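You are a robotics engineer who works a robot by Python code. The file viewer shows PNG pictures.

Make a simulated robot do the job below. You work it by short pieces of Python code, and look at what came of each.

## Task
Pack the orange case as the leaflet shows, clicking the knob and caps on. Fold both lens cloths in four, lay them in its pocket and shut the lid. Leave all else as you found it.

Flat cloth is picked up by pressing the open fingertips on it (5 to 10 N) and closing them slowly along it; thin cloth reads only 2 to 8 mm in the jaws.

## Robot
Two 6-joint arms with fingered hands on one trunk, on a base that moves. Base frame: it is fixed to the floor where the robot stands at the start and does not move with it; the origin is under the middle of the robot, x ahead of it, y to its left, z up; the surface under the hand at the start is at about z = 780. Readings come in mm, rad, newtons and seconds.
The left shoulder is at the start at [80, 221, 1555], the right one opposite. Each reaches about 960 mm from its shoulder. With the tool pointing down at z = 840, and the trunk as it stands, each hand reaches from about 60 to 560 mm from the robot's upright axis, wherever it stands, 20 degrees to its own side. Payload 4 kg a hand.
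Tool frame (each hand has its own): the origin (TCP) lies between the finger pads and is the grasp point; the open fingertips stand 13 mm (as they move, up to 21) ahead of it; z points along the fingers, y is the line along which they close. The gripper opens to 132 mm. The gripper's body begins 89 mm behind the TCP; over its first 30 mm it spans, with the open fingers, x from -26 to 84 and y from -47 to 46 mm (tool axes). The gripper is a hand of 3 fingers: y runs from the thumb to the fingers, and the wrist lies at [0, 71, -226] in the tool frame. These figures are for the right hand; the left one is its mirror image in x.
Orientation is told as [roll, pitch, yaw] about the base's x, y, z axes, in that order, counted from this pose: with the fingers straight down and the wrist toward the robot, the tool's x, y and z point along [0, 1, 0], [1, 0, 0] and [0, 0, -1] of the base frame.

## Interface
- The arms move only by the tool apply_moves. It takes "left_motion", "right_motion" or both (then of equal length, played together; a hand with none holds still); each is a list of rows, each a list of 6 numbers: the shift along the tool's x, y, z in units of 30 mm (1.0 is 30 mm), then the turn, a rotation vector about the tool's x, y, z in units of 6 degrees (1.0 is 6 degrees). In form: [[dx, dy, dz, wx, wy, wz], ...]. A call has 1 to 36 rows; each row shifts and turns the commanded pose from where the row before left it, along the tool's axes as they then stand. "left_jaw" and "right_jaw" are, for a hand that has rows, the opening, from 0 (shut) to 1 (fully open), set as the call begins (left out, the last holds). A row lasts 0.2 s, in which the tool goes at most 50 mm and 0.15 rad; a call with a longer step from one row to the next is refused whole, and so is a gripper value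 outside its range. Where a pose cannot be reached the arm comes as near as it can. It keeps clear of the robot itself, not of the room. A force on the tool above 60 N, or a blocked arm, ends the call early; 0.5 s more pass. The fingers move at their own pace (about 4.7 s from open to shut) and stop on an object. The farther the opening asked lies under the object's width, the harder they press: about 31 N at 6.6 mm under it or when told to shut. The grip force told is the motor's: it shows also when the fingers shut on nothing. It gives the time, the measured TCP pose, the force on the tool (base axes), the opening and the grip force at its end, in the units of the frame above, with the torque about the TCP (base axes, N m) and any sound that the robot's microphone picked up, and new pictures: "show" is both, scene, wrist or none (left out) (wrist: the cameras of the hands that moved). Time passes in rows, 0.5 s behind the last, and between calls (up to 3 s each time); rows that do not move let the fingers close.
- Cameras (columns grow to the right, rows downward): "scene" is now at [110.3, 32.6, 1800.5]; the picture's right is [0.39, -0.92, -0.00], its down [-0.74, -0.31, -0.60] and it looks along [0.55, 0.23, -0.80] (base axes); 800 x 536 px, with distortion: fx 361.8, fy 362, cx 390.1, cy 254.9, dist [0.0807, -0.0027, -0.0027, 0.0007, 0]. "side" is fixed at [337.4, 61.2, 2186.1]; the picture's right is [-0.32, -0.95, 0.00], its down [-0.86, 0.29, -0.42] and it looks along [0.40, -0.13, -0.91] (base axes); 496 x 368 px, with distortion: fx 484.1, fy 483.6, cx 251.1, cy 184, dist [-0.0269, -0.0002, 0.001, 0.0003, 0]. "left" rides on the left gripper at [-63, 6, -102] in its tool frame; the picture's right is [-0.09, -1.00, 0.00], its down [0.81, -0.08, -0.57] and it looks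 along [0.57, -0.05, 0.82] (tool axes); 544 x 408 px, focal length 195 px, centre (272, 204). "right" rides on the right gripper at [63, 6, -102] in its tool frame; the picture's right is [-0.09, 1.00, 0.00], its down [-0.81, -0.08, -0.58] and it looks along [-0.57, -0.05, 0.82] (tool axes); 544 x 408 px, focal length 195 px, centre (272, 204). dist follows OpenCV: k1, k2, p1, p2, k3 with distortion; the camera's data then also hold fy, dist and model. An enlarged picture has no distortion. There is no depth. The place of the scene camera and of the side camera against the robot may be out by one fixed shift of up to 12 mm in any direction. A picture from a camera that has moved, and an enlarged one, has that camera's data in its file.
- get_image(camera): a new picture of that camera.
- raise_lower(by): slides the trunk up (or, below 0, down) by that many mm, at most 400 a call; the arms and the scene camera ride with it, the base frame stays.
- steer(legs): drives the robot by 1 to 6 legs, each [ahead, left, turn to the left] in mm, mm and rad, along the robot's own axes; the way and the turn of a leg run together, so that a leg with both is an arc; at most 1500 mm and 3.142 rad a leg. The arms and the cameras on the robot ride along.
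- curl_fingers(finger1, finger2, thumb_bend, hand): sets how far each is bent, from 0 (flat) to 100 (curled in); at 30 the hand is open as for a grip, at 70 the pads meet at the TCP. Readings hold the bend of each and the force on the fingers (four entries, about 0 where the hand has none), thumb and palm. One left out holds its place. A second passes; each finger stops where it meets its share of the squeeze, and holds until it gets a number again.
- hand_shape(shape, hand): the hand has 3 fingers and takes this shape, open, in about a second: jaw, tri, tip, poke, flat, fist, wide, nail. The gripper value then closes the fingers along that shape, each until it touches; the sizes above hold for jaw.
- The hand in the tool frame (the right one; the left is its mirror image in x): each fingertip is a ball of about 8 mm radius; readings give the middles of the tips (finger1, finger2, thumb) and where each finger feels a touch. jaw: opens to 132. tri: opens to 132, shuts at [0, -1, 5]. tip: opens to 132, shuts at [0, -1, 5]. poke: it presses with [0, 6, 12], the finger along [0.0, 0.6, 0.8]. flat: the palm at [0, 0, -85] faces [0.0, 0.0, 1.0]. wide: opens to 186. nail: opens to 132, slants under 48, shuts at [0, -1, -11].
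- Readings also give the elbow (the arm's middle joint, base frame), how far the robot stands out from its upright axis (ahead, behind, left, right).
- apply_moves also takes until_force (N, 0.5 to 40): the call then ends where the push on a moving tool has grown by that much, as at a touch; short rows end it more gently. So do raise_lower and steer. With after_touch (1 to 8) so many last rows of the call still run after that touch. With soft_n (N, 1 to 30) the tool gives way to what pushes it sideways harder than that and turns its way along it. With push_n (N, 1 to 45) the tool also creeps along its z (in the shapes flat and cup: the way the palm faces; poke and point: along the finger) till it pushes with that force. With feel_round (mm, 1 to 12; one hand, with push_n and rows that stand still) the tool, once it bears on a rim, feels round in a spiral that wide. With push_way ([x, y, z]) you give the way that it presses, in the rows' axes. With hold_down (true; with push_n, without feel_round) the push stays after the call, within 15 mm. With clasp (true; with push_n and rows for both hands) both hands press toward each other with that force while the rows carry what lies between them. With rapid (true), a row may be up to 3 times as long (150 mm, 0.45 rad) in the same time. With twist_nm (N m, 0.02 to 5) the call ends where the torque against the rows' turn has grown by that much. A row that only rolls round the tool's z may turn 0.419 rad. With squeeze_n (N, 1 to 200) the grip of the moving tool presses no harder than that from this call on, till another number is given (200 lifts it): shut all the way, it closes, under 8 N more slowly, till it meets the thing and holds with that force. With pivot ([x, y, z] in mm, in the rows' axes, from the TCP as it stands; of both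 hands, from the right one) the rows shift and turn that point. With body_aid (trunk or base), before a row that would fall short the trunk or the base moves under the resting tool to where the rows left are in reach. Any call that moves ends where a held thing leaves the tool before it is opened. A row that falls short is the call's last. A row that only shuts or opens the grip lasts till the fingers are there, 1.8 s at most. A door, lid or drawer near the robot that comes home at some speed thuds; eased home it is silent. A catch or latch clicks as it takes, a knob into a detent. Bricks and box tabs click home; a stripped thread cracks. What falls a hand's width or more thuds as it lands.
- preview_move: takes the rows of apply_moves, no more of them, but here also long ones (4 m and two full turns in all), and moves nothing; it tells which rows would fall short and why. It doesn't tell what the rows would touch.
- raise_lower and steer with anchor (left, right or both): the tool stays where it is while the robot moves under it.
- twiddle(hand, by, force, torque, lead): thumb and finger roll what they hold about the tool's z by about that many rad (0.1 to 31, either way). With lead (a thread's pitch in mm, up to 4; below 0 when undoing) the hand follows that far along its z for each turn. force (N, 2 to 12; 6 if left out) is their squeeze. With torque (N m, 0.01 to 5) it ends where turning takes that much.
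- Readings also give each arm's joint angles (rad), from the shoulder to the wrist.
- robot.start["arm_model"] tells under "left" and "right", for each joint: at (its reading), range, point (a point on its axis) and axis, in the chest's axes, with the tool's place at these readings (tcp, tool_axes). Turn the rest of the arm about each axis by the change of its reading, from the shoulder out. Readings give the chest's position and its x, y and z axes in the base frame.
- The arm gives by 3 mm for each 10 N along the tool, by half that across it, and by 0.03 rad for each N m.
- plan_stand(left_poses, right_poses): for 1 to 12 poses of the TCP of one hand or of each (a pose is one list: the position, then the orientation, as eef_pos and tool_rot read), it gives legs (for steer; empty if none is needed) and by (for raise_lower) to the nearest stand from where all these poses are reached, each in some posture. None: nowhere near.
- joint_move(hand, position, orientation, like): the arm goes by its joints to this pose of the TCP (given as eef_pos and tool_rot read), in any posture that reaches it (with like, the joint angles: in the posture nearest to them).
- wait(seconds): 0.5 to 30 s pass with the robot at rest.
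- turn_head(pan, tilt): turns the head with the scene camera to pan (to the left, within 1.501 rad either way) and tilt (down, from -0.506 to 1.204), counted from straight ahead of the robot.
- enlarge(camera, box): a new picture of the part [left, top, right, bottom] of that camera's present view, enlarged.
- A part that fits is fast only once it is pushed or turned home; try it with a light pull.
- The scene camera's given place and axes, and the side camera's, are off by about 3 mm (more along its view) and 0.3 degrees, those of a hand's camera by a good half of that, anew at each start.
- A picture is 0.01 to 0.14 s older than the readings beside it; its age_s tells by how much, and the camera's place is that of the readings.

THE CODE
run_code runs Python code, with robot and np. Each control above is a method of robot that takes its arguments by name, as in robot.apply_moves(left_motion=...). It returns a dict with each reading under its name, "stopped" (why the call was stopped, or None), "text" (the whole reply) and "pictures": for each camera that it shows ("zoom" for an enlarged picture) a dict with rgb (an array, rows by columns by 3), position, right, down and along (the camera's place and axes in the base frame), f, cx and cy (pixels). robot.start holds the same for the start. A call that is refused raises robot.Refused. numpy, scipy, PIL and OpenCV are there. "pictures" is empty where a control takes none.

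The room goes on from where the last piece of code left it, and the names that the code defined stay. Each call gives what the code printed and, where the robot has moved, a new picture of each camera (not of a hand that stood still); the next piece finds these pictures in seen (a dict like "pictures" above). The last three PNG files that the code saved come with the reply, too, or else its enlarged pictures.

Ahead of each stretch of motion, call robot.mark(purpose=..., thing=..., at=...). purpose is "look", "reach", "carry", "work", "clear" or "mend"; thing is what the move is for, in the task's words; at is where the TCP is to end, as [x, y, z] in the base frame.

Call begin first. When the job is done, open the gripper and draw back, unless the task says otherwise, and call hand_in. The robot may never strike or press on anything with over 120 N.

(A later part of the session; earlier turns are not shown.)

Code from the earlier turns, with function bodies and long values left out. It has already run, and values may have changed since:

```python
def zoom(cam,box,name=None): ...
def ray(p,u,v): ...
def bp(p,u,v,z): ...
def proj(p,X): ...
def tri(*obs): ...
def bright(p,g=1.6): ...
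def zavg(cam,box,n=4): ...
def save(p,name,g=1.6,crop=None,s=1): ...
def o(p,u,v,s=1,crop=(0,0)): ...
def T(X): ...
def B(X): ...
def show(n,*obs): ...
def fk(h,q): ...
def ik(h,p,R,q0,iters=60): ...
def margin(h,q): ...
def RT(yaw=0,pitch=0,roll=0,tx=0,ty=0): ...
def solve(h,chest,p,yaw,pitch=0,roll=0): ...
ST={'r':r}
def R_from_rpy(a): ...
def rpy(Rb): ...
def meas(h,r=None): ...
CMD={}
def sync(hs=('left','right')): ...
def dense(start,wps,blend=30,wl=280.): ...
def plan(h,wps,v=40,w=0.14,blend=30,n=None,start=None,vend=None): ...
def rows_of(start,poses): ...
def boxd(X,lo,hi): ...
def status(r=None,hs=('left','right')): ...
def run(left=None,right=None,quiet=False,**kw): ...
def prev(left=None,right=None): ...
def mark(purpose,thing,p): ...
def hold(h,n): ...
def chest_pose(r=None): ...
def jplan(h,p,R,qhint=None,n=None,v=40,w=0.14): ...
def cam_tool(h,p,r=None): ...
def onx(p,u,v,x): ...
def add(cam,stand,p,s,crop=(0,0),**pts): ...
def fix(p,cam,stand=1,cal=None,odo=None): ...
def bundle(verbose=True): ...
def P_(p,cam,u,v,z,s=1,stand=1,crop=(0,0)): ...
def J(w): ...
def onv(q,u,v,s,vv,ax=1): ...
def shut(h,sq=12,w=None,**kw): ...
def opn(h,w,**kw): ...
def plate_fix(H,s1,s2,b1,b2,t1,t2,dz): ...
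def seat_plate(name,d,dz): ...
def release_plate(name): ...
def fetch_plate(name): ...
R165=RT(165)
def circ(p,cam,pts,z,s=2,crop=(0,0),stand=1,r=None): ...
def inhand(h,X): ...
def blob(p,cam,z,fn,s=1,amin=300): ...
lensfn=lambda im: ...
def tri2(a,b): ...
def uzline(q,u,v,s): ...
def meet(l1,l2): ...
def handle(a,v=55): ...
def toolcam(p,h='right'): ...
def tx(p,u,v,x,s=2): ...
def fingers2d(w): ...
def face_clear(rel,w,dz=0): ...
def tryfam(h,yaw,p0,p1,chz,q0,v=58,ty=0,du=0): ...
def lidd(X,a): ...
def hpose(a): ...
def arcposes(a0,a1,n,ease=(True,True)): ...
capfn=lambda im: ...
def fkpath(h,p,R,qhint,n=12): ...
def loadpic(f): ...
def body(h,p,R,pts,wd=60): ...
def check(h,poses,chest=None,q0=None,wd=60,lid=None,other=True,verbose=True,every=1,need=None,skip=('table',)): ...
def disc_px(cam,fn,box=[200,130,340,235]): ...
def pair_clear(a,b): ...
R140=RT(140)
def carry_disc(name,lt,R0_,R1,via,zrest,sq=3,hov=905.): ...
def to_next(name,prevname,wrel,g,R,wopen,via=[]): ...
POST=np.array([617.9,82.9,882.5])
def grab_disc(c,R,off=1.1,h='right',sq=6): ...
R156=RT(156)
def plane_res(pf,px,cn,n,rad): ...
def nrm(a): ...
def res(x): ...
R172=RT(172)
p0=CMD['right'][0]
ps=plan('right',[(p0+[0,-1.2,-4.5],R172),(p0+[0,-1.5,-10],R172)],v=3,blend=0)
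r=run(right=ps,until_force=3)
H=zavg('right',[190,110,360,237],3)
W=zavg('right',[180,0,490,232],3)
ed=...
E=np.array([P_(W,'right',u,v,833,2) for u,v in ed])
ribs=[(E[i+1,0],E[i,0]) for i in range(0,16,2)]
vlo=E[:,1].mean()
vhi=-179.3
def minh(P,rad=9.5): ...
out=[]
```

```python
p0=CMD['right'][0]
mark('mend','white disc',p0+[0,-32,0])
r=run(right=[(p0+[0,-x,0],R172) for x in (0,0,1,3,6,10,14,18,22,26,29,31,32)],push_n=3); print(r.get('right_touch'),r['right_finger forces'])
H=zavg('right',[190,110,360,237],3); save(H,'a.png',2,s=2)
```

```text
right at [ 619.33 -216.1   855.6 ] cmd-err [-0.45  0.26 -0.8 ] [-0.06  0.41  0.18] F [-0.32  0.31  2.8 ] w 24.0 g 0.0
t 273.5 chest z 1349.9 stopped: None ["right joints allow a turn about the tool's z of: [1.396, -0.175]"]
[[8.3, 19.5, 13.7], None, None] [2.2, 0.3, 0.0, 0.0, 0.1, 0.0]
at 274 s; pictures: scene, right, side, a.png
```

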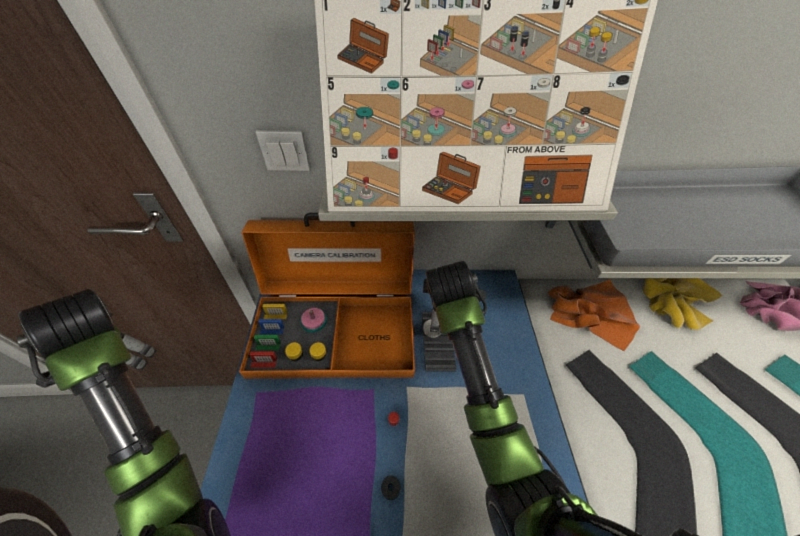

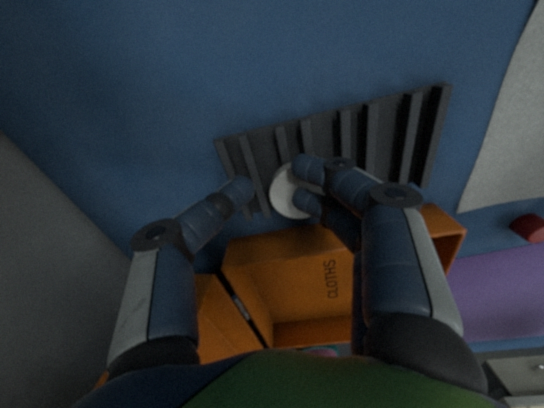

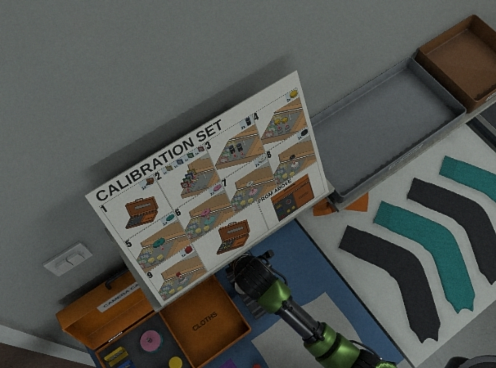

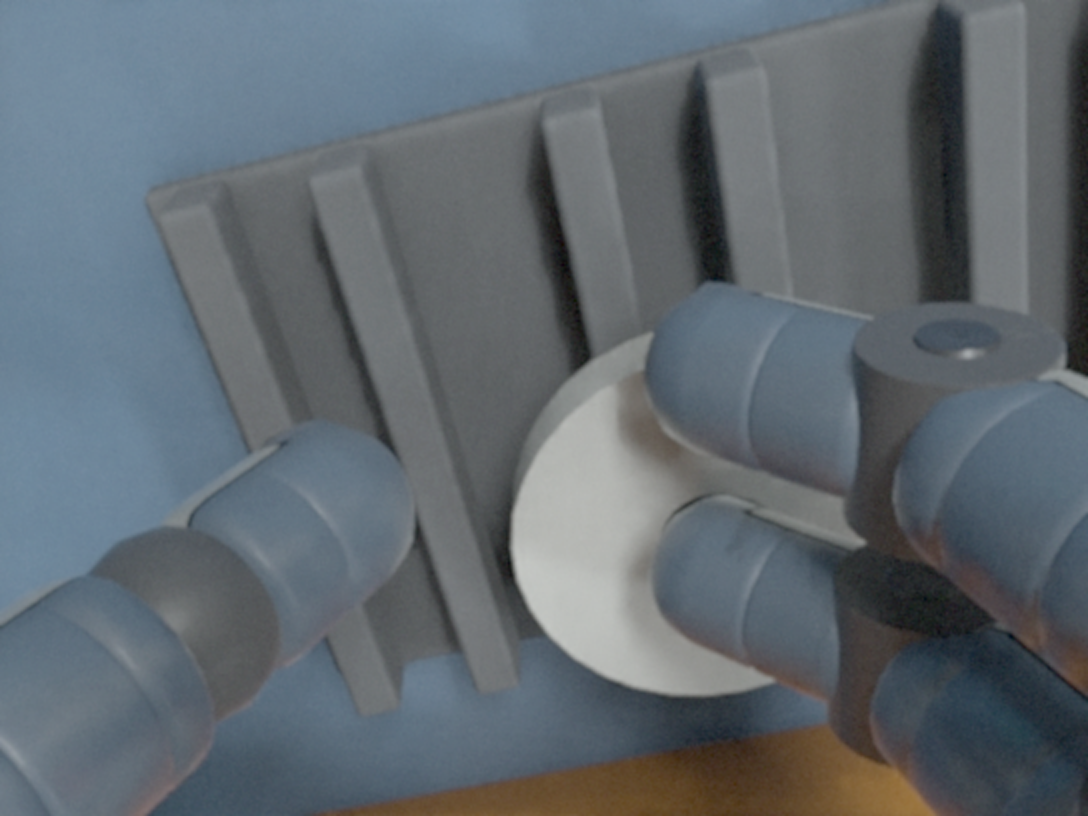

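```python
cc=circ(H,'right',[(511,535),(530,450),(580,398),(640,373),(535,612),(600,668),(690,696),(770,685)],840.5)
p0=CMD['right'][0]; g=np.r_[cc[:2],874.]
ps=plan('right',[(p0+[0,0,13],R172),(g,R165)],blend=10,v=25); check('right',ps,wd=24); check('right',ps[-1:],wd=132,need=5)
mark('mend','white disc',g); r=run(right=ps)
r=robot.hand_shape(shape='nail',hand='right'); ST['r']=r; status(); print(r['right_fingertips'])
r=opn('right',47); print(r['right_fingertips'], r['text'])
H=zavg('right',[170,100,380,257],3); save(H,'a.png',2,s=2)
```

```text
centre [ 600.73 -200.71] dia 44.84 res 0.75 z 840.5
right 2 rows; ikerr 0.0 margin 0.28 dq 0.11 {'table': (35, 'tip'), 'case': (24, 'tip')} q [-0.33  0.16  0.    1.86 -0.37 -1.42 -2.61]
right 1 rows; ikerr 0.0 margin 0.4 dq 0.15 {'table': (39, 'tip'), 'case': (11, 'tip')} q [-0.33  0.16  0.    1.86 -0.37 -1.42 -2.61]
right at [ 600.85 -200.87  873.1 ] cmd-err [ 0.12 -0.16 -0.9 ] [ 0.05 -0.25 -0.38] F [ 0.41 -0.02 -0.1 ] w 23.2 g 0.1
t 274.5 chest z 1349.9 stopped: None ["right joints allow a turn about the tool's z of: [1.047, -0.349]"]
left at [500.62 400.34 930.4 ] cmd-err [0.62 0.34 0.4 ] [-0.02  0.02 -0.06] F [ 1.07 -0.95 -1.  ] w 38.8 g 0.0
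right at [ 600.86 -201.19  873.4 ] cmd-err [ 0.13 -0.48 -0.6 ] [ 0.08 -0.14 -0.38] F [ 0.01 -0.32 -0.3 ] w 131.2 g 0.0
t 275.4 chest z 1349.9 stopped: None []
[[12.0, 72.1, 6.1], [-11.7, 73.9, 6.2], [0.2, -73.3, 4.8]]
right at [ 600.86 -201.19  873.4 ] cmd-err [ 0.13 -0.48 -0.6 ] [ 0.08 -0.14 -0.38] F [ 0.33 -0.62  0.2 ] w 46.4 g 0.0
t 278.2 chest z 1349.9 stopped: None ["right joints allow a turn about the tool's z of: [1.047, -0.349]"]
[[12.0, 32.6, -11.3], [-11.8, 31.2, -11.4], [-0.6, -31.8, -12.2]] time_s: 278.2
left_eef_pos: [362.6, 528.6, 930.4]
left_tool_rot: [0.164, 0.059, -1.621]
left_wrist_force: [1.6, -0.7, -0.8]
left_mean force: [1.44, -0.63, -0.97]
left_wrist_torque: [0.12, 0.25, 0.09]
left_gripper_width: 38.8
left_grasp_force: 0.0
left_shape: jaw
left_bend: [58.0, 58.0, 58.0]
left_finger forces: [0.0, 0.0, 0.0, 0.1, 0.1, 0.1]
left_fingertips: [[-12.2, 27.4, 4.9], [12.4, 27.1, 6.0], [-0.9, -28.8, 4.3]]
left_joint angles: [0.611, 0.082, 0.0, 2.117, -0.297, -1.478, -2.557]
left_elbow: [136.0, 210.0, 979.0]
right_eef_pos: [633.4, -17.8, 873.4]
right_tool_rot: [-0.002, 0.002, -3.115]
right_wrist_force: [0.5, -0.5, 0.2]
right_mean force: [0.24, -0.38, 0.13]
right_wrist_torque: [0.09, 0.1, -0.02]
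right_gripper_width: 46.4
right_grasp_force: 0.0
right_shape: nail
right_bend: [59.0, 59.0, 48.0]
right_finger forces: [0.0, 0.0, 0.0, 0.0, 0.0, 0.0]
right_fingertips: [[12.0, 32.6, -11.3], [-11.8, 31.2, -11.4], [-0.6, -31.8, -12.2]]
right_joint angles: [-0.332, 0.15, 0.0, 1.873, -0.377, -1.424, -2.599]
right_elbow: [298.0, -212.0, 985.0]
right joints allow a turn about the tool's z of: [1.047, -0.349]
trunk travel left (down, up): [-602.0, 238.0]
robot x, y, heading: [80.8, -78.1, 0.296]
stands out: [630.0, 290.0, 570.0, 310.0]
chest position: [83.7, -77.3, 1349.9]
chest axes: [[0.9564, 0.2921, -0.002], [-0.2921, 0.9564, -0.0008], [0.0017, 0.0013, 1.0]]
head pan, tilt: [-0.002, 0.852]
at 278 s; pictures: scene, right, side, a.png
```

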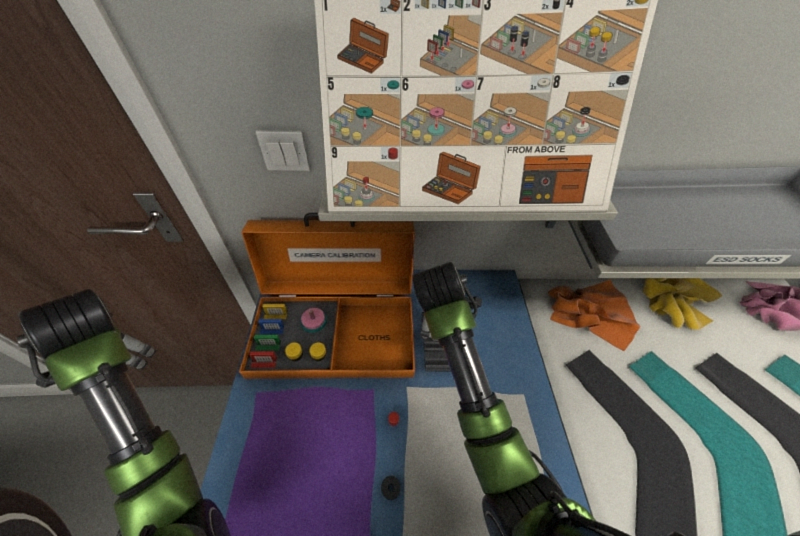

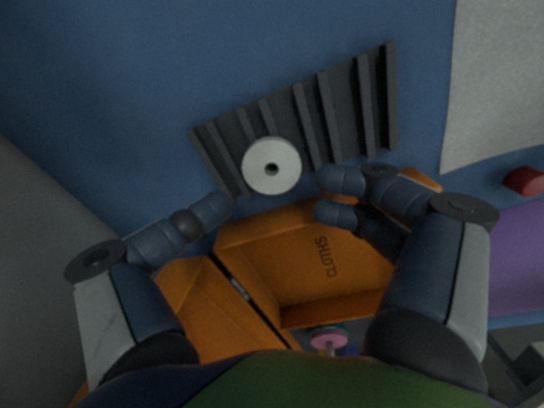

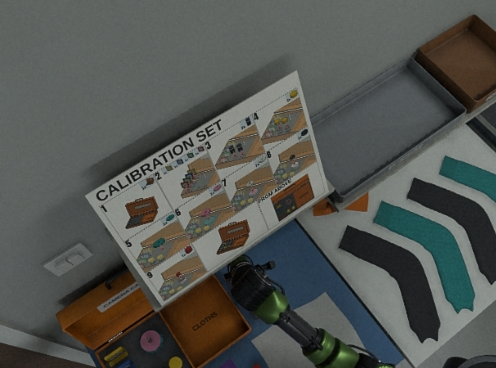

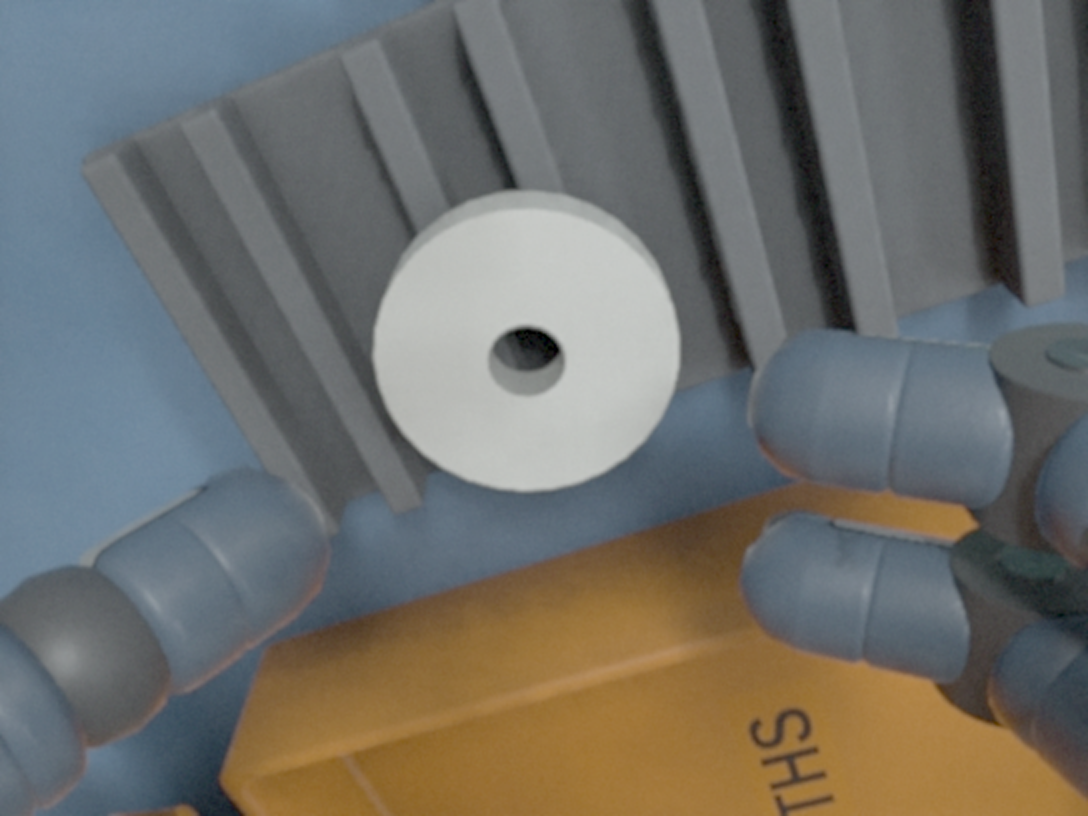

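```python
cc=circ(H,'right',[(525,208),(430,243),(373,350),(420,455),(530,491),(635,450),(681,350),(630,248)],841)
ch=circ(H,'right',[(526,324),(488,360),(566,360),(527,395)],841)
F=fix(seen['right'],'right'); p,R=meas('right')
def onx(u,v,x):
    o_,d=ray(F,u,v); o_=R.T@(o_-p); d=R.T@d; return (o_+d*(x-o_[0])/d[0]).round(1)
print('distal hub',onx(377,170,21),'knuckle',onx(463,205,23),'thumb distal',onx(184,225,0),'thumb knuckle',onx(95,259,13))
S=zavg('scene',[235,280,425,400],3); save(S,'b.png',1.6)
```

```text
centre [ 600.65 -200.73] dia 44.18 res 0.3 z 841
centre [ 600.38 -201.11] dia 11.2 res 0.03 z 841
distal hub [ 21.   49.3 -23.1] knuckle [ 23.   60.8 -54.1] thumb distal [  0.  -45.  -25.5] thumb knuckle [ 13.  -60.8 -56.7]
at 278 s; pictures: b.png
```

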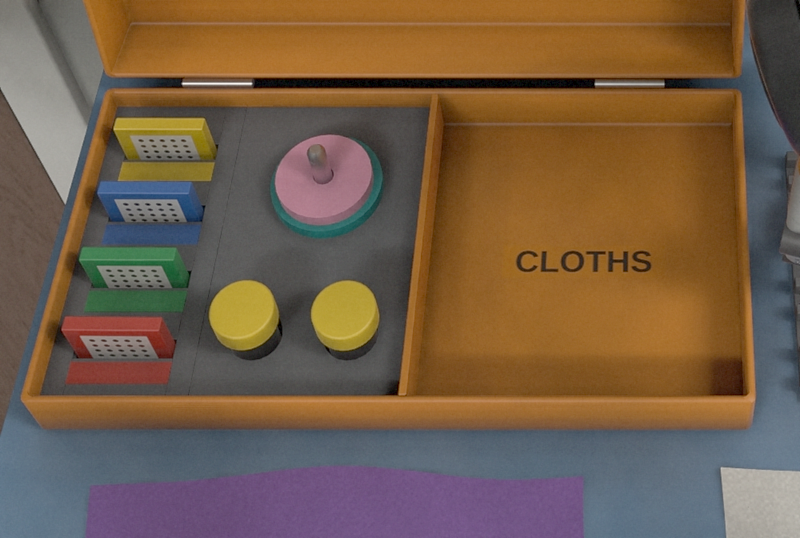

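```python
c=(cc+ch)/2
p,_=meas('right'); e=p-CMD['right'][0]
g=np.r_[c[:2],828.]-R165@[0,1.2,0]
mark('reach','white disc',[g[0],g[1],832])
ps=plan('right',[(g-e+[0,0,11],R165)],v=16,blend=0); run(right=ps,quiet=True)
r=run(right=plan('right',[(g-e,R165)],v=4,blend=0),until_force=3)
print(r.get('right_touch'),r['right_finger forces'],r['right_fingertips'])
H=zavg('right',[170,110,380,267],3); save(H,'a.png',2,s=2)
```

```text
right at [ 601.81 -201.16  832.4 ] cmd-err [ 0.27 -0.41  3.8 ] [ 0.05 -0.25 -0.38] F [ 0.52 -0.68  0.4 ] w 47.2 g 0.0
t 280.9 chest z 1349.8 stopped: stopped in row 5 (right hand): the force on the tool changed by as much as was asked; the commanded pose now lies on the row's line, as far along as the tool got ["right joints allow a turn about the tool's z of: [1.222, -0.349]", "stopped in row 5 (right hand): the force on the tool changed by as much as was asked; the commanded pose now lies on the row's line, as far along as the tool got"]
[None, None, [0.8, -32.5, -1.6]] [0.0, 0.0, 0.1, 0.0, 0.5, 0.1] [[12.0, 32.6, -11.3], [-11.8, 31.2, -11.4], [-0.4, -32.8, -12.3]]
at 281 s; pictures: scene, right, side, a.png
```

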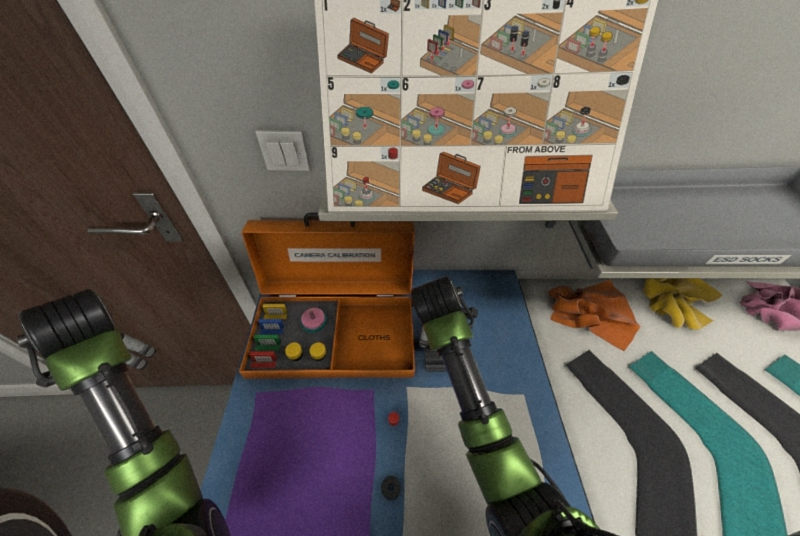

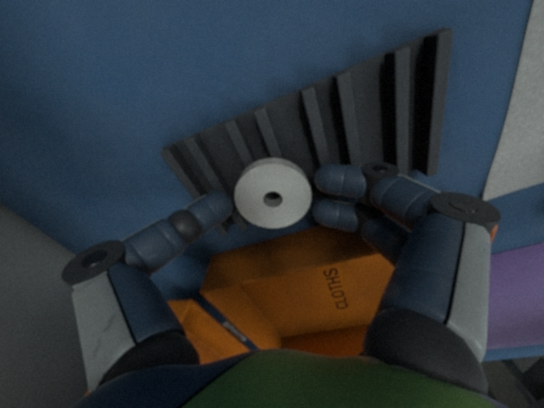

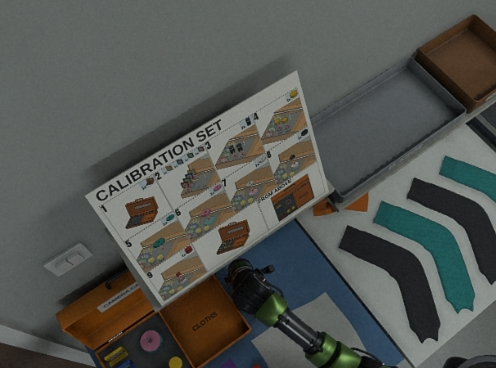

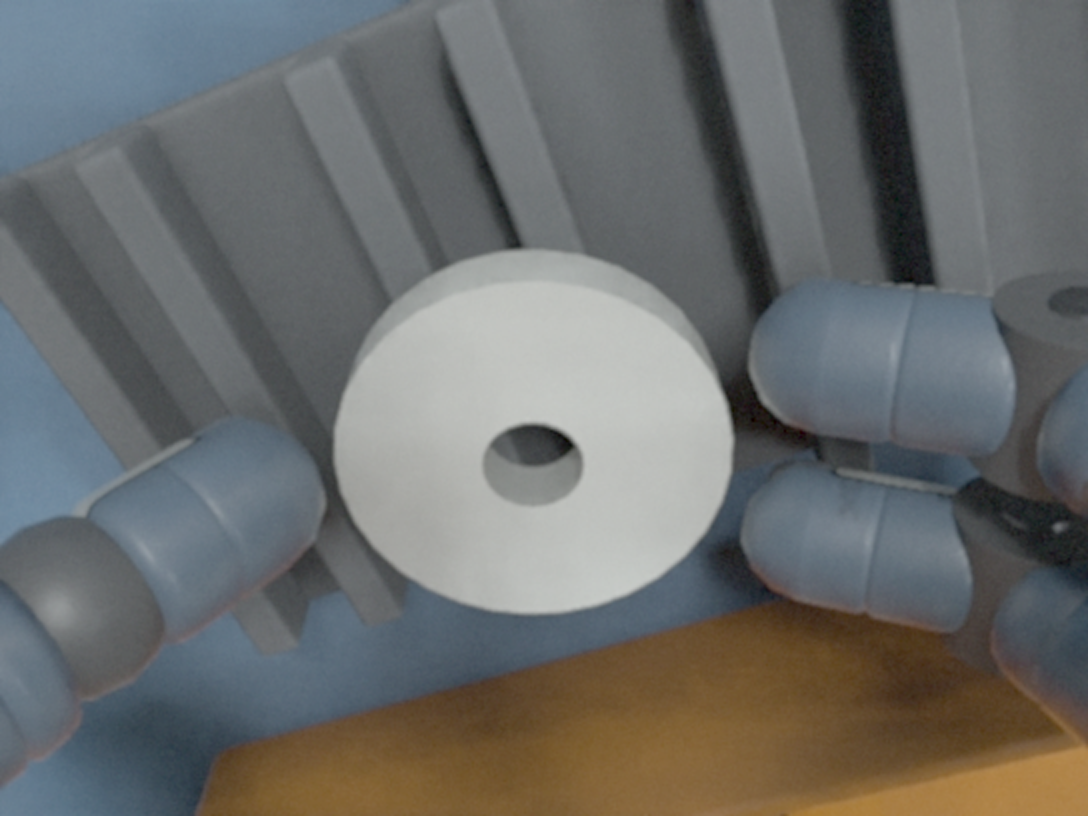

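```python
r=run(right=hold('right',6),right_jaw=0.0,squeeze_n=5,push_n=3)
print(r.get('right_touch'),r['right_finger forces'],r['right_fingertips'])
H=zavg('right',[170,110,380,267],3); save(H,'a.png',2,s=2)
```

```text
right at [ 601.71 -200.82  831.6 ] cmd-err [-0.1   0.35 -0.8 ] [0. 0. 0.] F [-0.33 -0.74  3.3 ] w 36.4 g 4.5
t 283.0 chest z 1349.9 stopped: None ["right joints allow a turn about the tool's z of: [1.222, -0.349]"]
[[10.8, 20.3, -10.2], [-9.3, 19.6, -10.2], [1.1, -20.0, -9.0]] [2.7, 2.1, 0.0, 0.0, 6.0, 0.0] [[11.5, 25.4, -11.2], [-11.5, 26.1, -11.1], [0.3, -27.3, -11.3]]
at 283 s; pictures: scene, right, side, a.png
```

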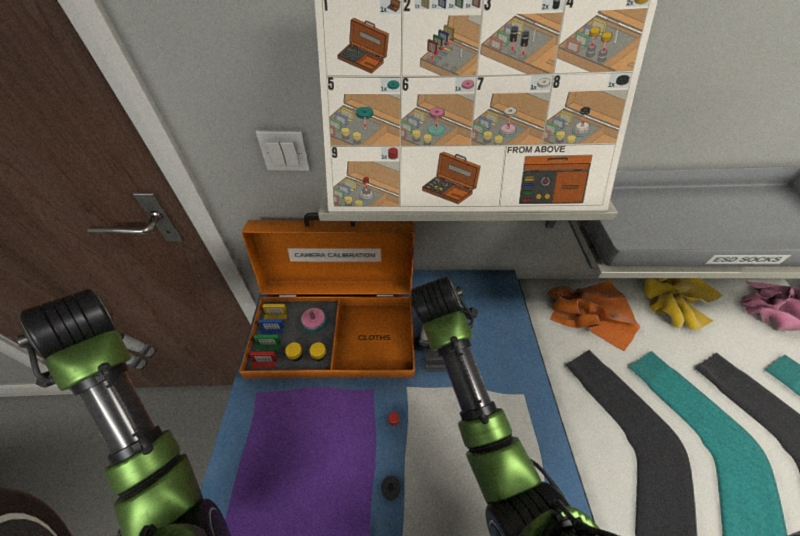

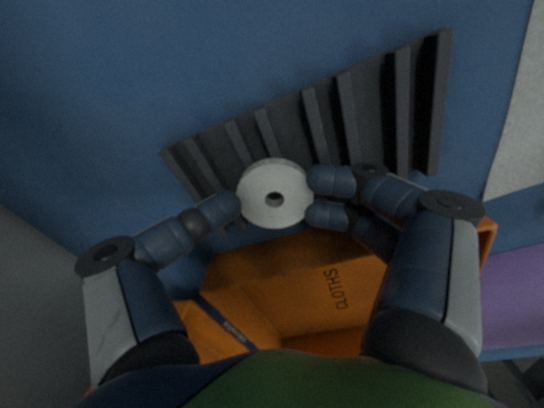

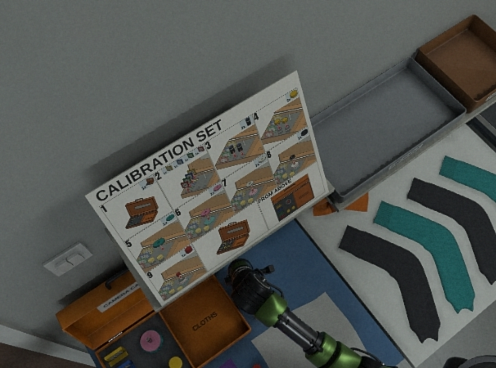

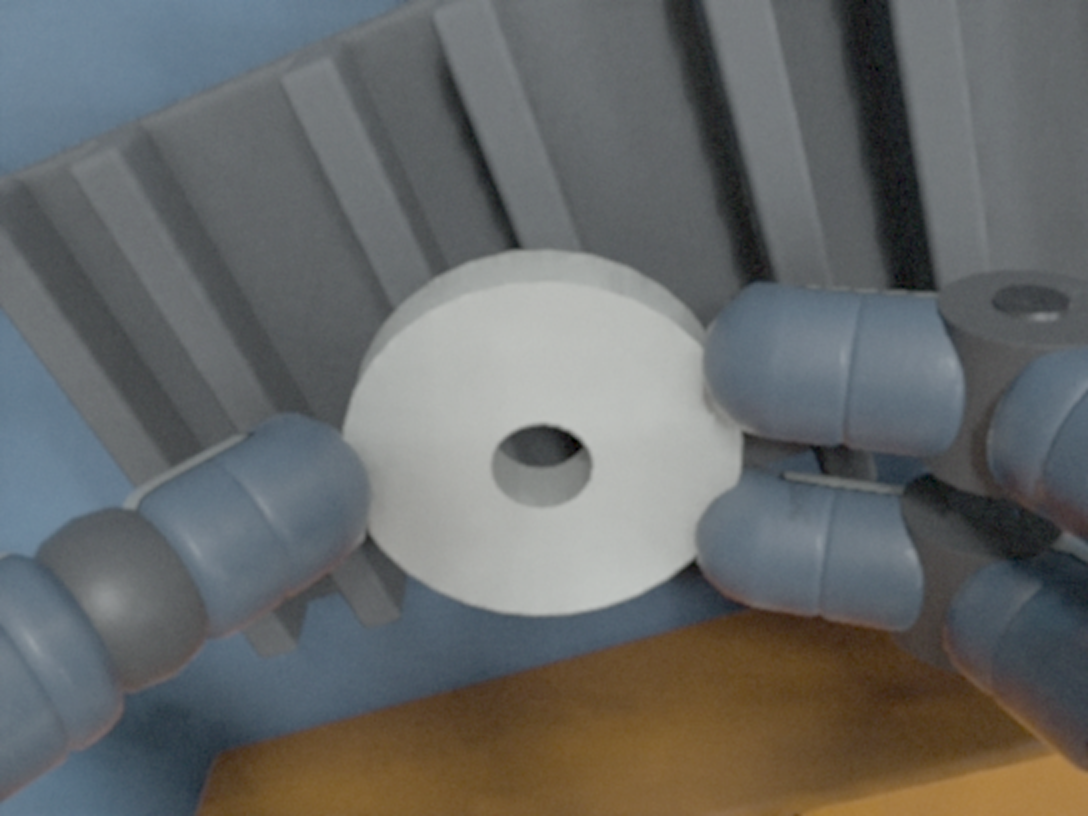

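```python
H0=H
p0=CMD['right'][0]; mark('carry','white disc',[POST[0],POST[1],856])
r=run(right=[(p0+[0,0,4],R165),(p0+[0,0,8],R165)])
print(r.get('right_touch'),r['right_finger forces'],r['right_fingertips'])
H=zavg('right',[170,110,380,267],3); save(H,'a.png',2,s=2)
r=robot.wait(seconds=1.0); ST['r']=r; status(r,['right']); print(r.get('right_touch'),r['right_finger forces'],r['right_fingertips'])
H1=zavg('right',[170,110,380,267],3); save(H1,'b.png',2,s=2)
```

```text
right at [ 601.64 -200.69  838.7 ] cmd-err [-0.07  0.12 -0.9 ] [-0.04  0.31  0.08] F [ 0.06  0.19 -0.3 ] w 36.4 g 4.9
t 284.0 chest z 1349.8 stopped: None ["right joints allow a turn about the tool's z of: [1.222, -0.349]"]
[[10.6, 19.7, -10.2], [-8.9, 20.2, -9.9], [0.6, -21.0, -8.8]] [2.3, 1.9, 0.0, 0.0, 3.8, 0.1] [[11.5, 25.4, -11.2], [-11.5, 26.1, -11.1], [0.3, -27.3, -11.3]]
right at [ 601.77 -200.94  839.  ] cmd-err [ 0.07 -0.12 -0.6 ] [-0.04  0.31  0.08] F [ 0.15  0.16 -0.4 ] w 36.4 g 5.5
t 285.0 chest z 1349.9 stopped: None []
[[9.5, 20.8, -9.6], [-8.7, 20.0, -10.2], [1.3, -21.2, -9.0]] [2.3, 1.9, 0.1, 0.0, 3.8, 0.0] [[11.5, 25.4, -11.2], [-11.5, 26.1, -11.1], [0.3, -27.3, -11.3]]
at 285 s; pictures: scene, right, side, a.png, b.png
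```

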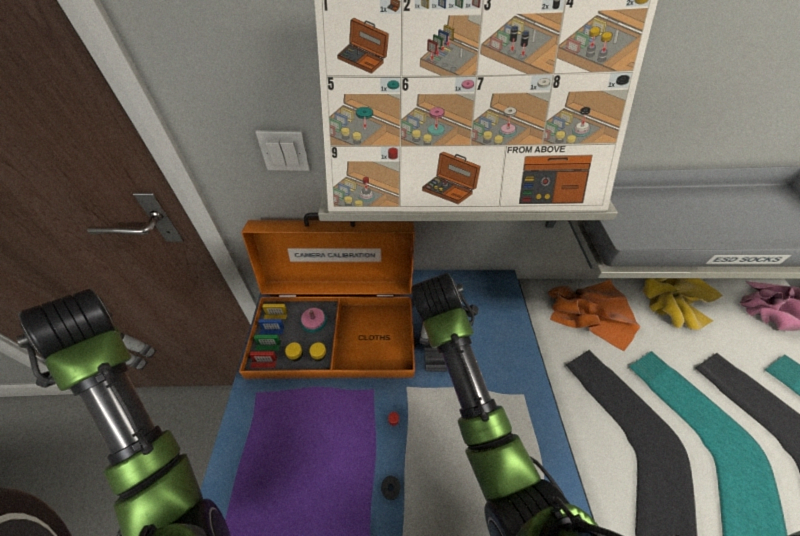

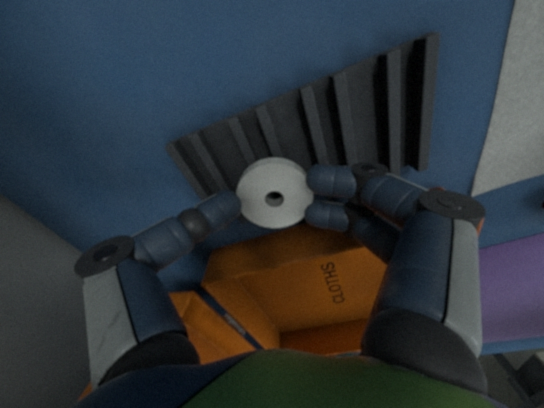

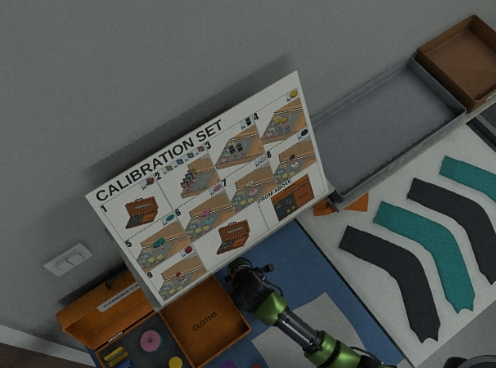

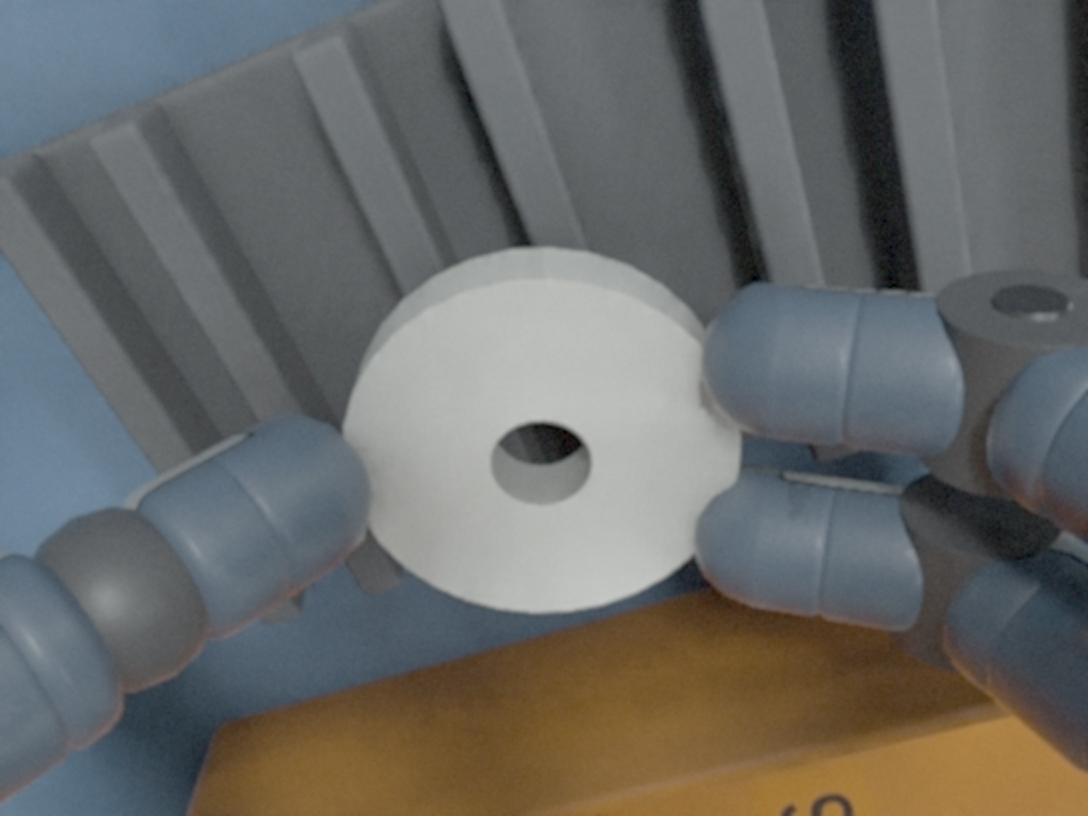

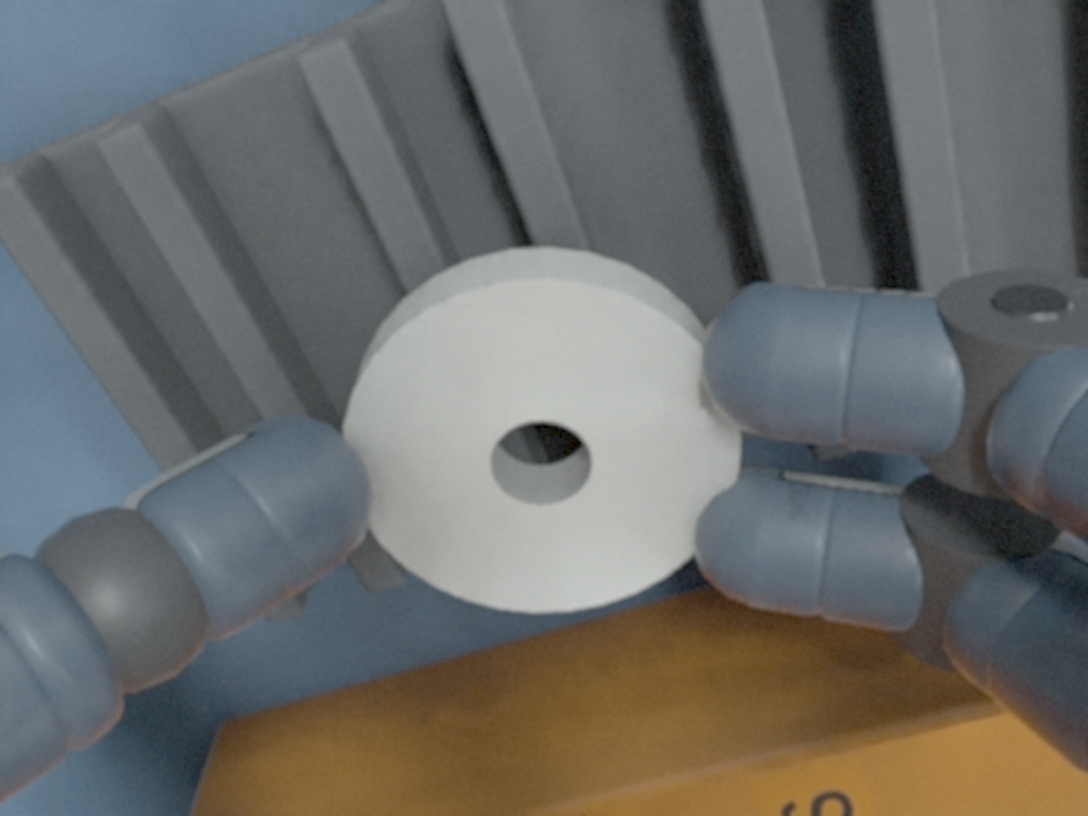

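```python
zt=meas('right')[0][2]+9.2
cc=circ(H1,'right',[(540,278),(430,306),(365,372),(660,318),(742,440),(660,582),(545,613),(430,584)],zt)
ch=circ(H1,'right',[(541,420),(490,462),(592,462),(541,504),(505,432),(577,432),(505,492),(577,492)],zt)
lt=inhand('right',(cc+ch)/2); print(lt)
g=CMD['right'][0]; e=np.array([0,0,-2.5]); R150=RT(150)
tgt=np.array([POST[0],POST[1],890])-R140@[lt[0],lt[1],0]
wps=[(g+[0,0,38],R165),(np.array([598,-100,886.]),R156),(np.array([604,20,897.]),R140),(tgt-e+[0,0,5],R140),(tgt-e,R140)]
ps=plan('right',wps,blend=30,v=30); check('right',ps,wd=60,need=5,skip=('table','case'))
r=run(right=ps); print(r.get('right_touch'),r['right_finger forces'])
H=zavg('right',[170,110,380,267],3); save(H,'a.png',2,s=2); print(tgt)
```

```text
centre [ 599.67 -200.65] dia 43.71 res 0.6 z 848.2
centre [ 599.66 -200.93] dia 11.2 res 0.05 z 848.2
[ 0.42  2.12 -9.19]
right 13 rows; ikerr 0.0 margin 0.28 dq 0.12 {'table': (18, 'tip'), 'shelf': (38, 'wrist'), 'case': (8, 'tip'), 'brk2': (36, 'wrist'), 'lid': (28, 'finger')} q [-0.8   0.73  0.    1.01 -0.7  -1.66 -1.74]
right at [619.39  81.96 892.1 ] cmd-err [-0.41  0.1  -0.4 ] [-0.04  0.4   0.32] F [ 0.26 -0.18  0.  ] w 36.4 g 5.0
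t 288.0 chest z 1349.9 stopped: None ["right joints allow a turn about the tool's z of: [1.047, -1.222]"]
[[10.3, 20.0, -9.1], [-8.7, 19.2, -10.8], [1.8, -20.8, -9.0]] [2.2, 1.9, 0.1, 0.1, 3.6, 0.0]
[619.79  81.86 890.  ]
at 288 s; pictures: scene, right, side, a.png
```

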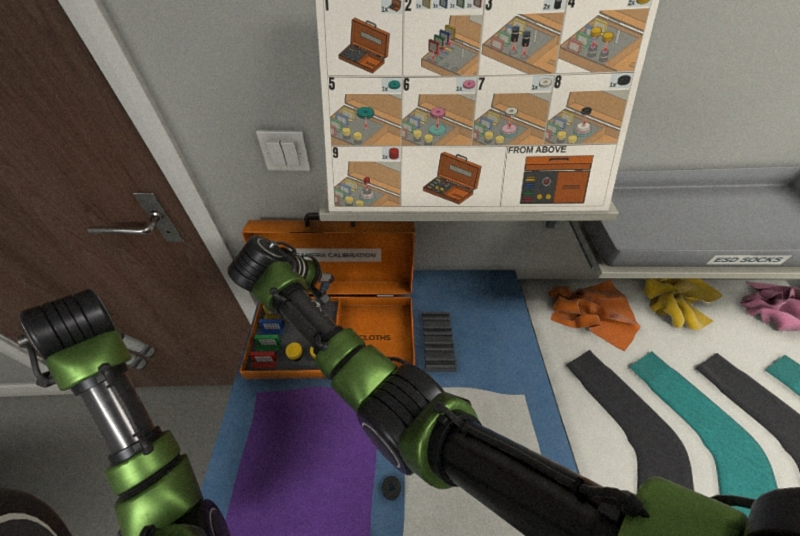

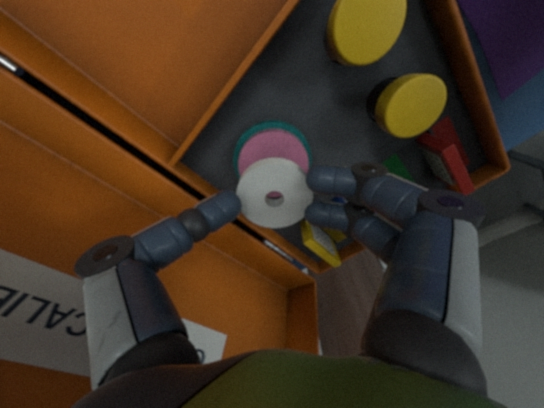

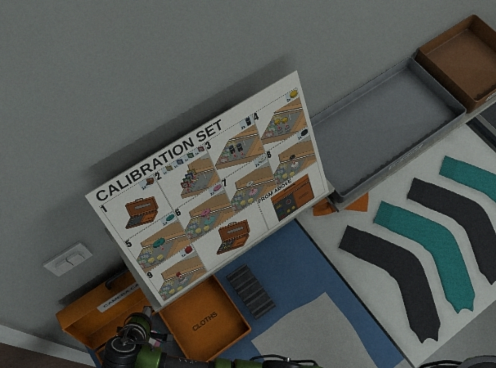

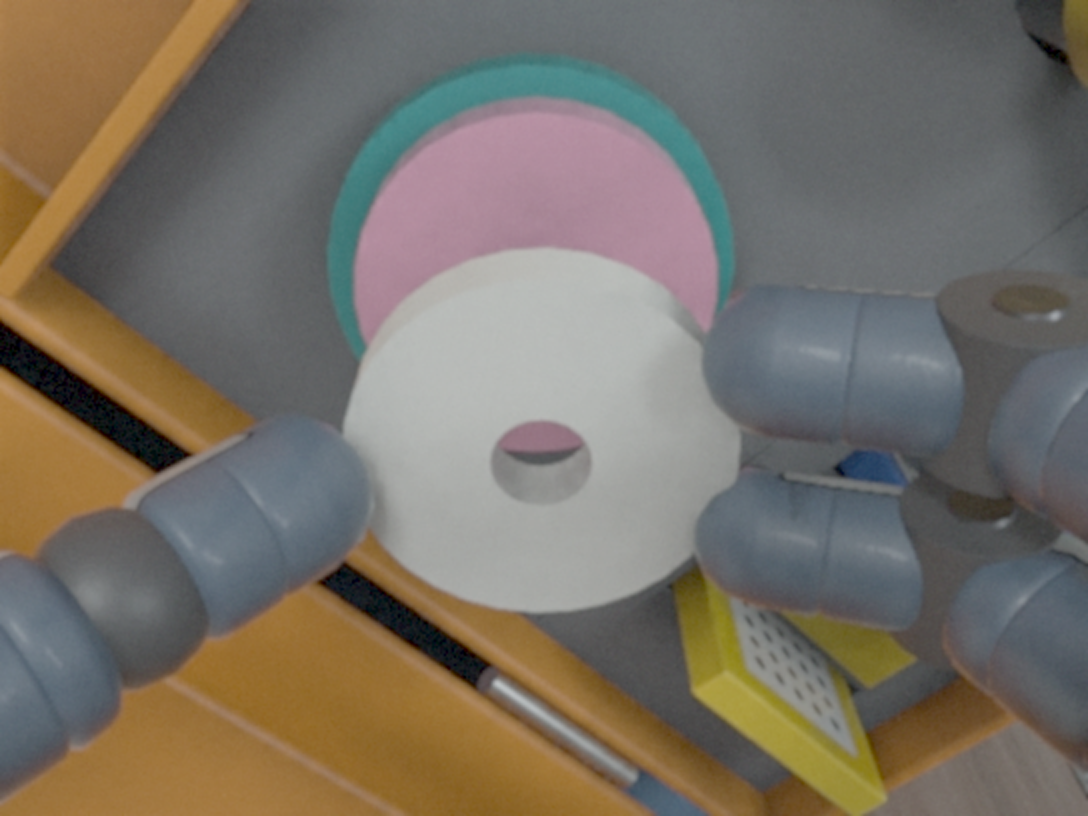

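```python
pk=circ(H,'right',[(354,285),(375,205),(440,140),(535,111),(630,135),(695,205),(718,280),(540,451)],856)
tl=circ(H,'right',[(328,262),(355,165),(440,87),(535,67),(640,100),(712,185),(734,262)],848)
pm,Rm=meas('right'); hole=pm+Rm@lt; print(hole,POST)
d=np.r_[POST[:2]-hole[:2],0]; p0=CMD['right'][0]; print(d)
assert np.linalg.norm(d)<2
r=run(right=plan('right',[(p0+d+[0,0,-3],R140),(p0+d+[0,0,851-pm[2]],R140)],v=5,blend=0),until_force=3); print(r.get('right_touch'),r['right_finger forces'])
H=zavg('right',[170,110,380,267],3); save(H,'a.png',2,s=2)
```

```text
centre [617.59  83.22] dia 53.25 res 0.35 z 856
centre [618.58  83.02] dia 61.94 res 0.49 z 848
[617.55  83.   901.3 ] [617.9  82.9 882.5]
[ 0.35 -0.1   0.  ]
right at [620.    82.61 855.9 ] cmd-err [-0.14  0.85  4.5 ] [0.01 0.37 0.38] F [ 0.14 -0.57  1.1 ] w 36.8 g 4.8
t 290.6 chest z 1349.8 stopped: stopped in row 10 (right hand): the force on the tool changed by as much as was asked; the commanded pose now lies on the row's line, as far along as the tool got ["right joints allow a turn about the tool's z of: [0.698, -1.222]", "stopped in row 10 (right hand): the force on the tool changed by as much as was asked; the commanded pose now lies on the row's line, as far along as the tool got"]
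[[10.4, 20.0, -9.7], [-9.1, 19.8, -10.3], [1.5, -20.3, -9.9]] [2.7, 2.1, 0.1, 0.0, 4.9, 0.1]
at 291 s; pictures: scene, right, side, a.png
```

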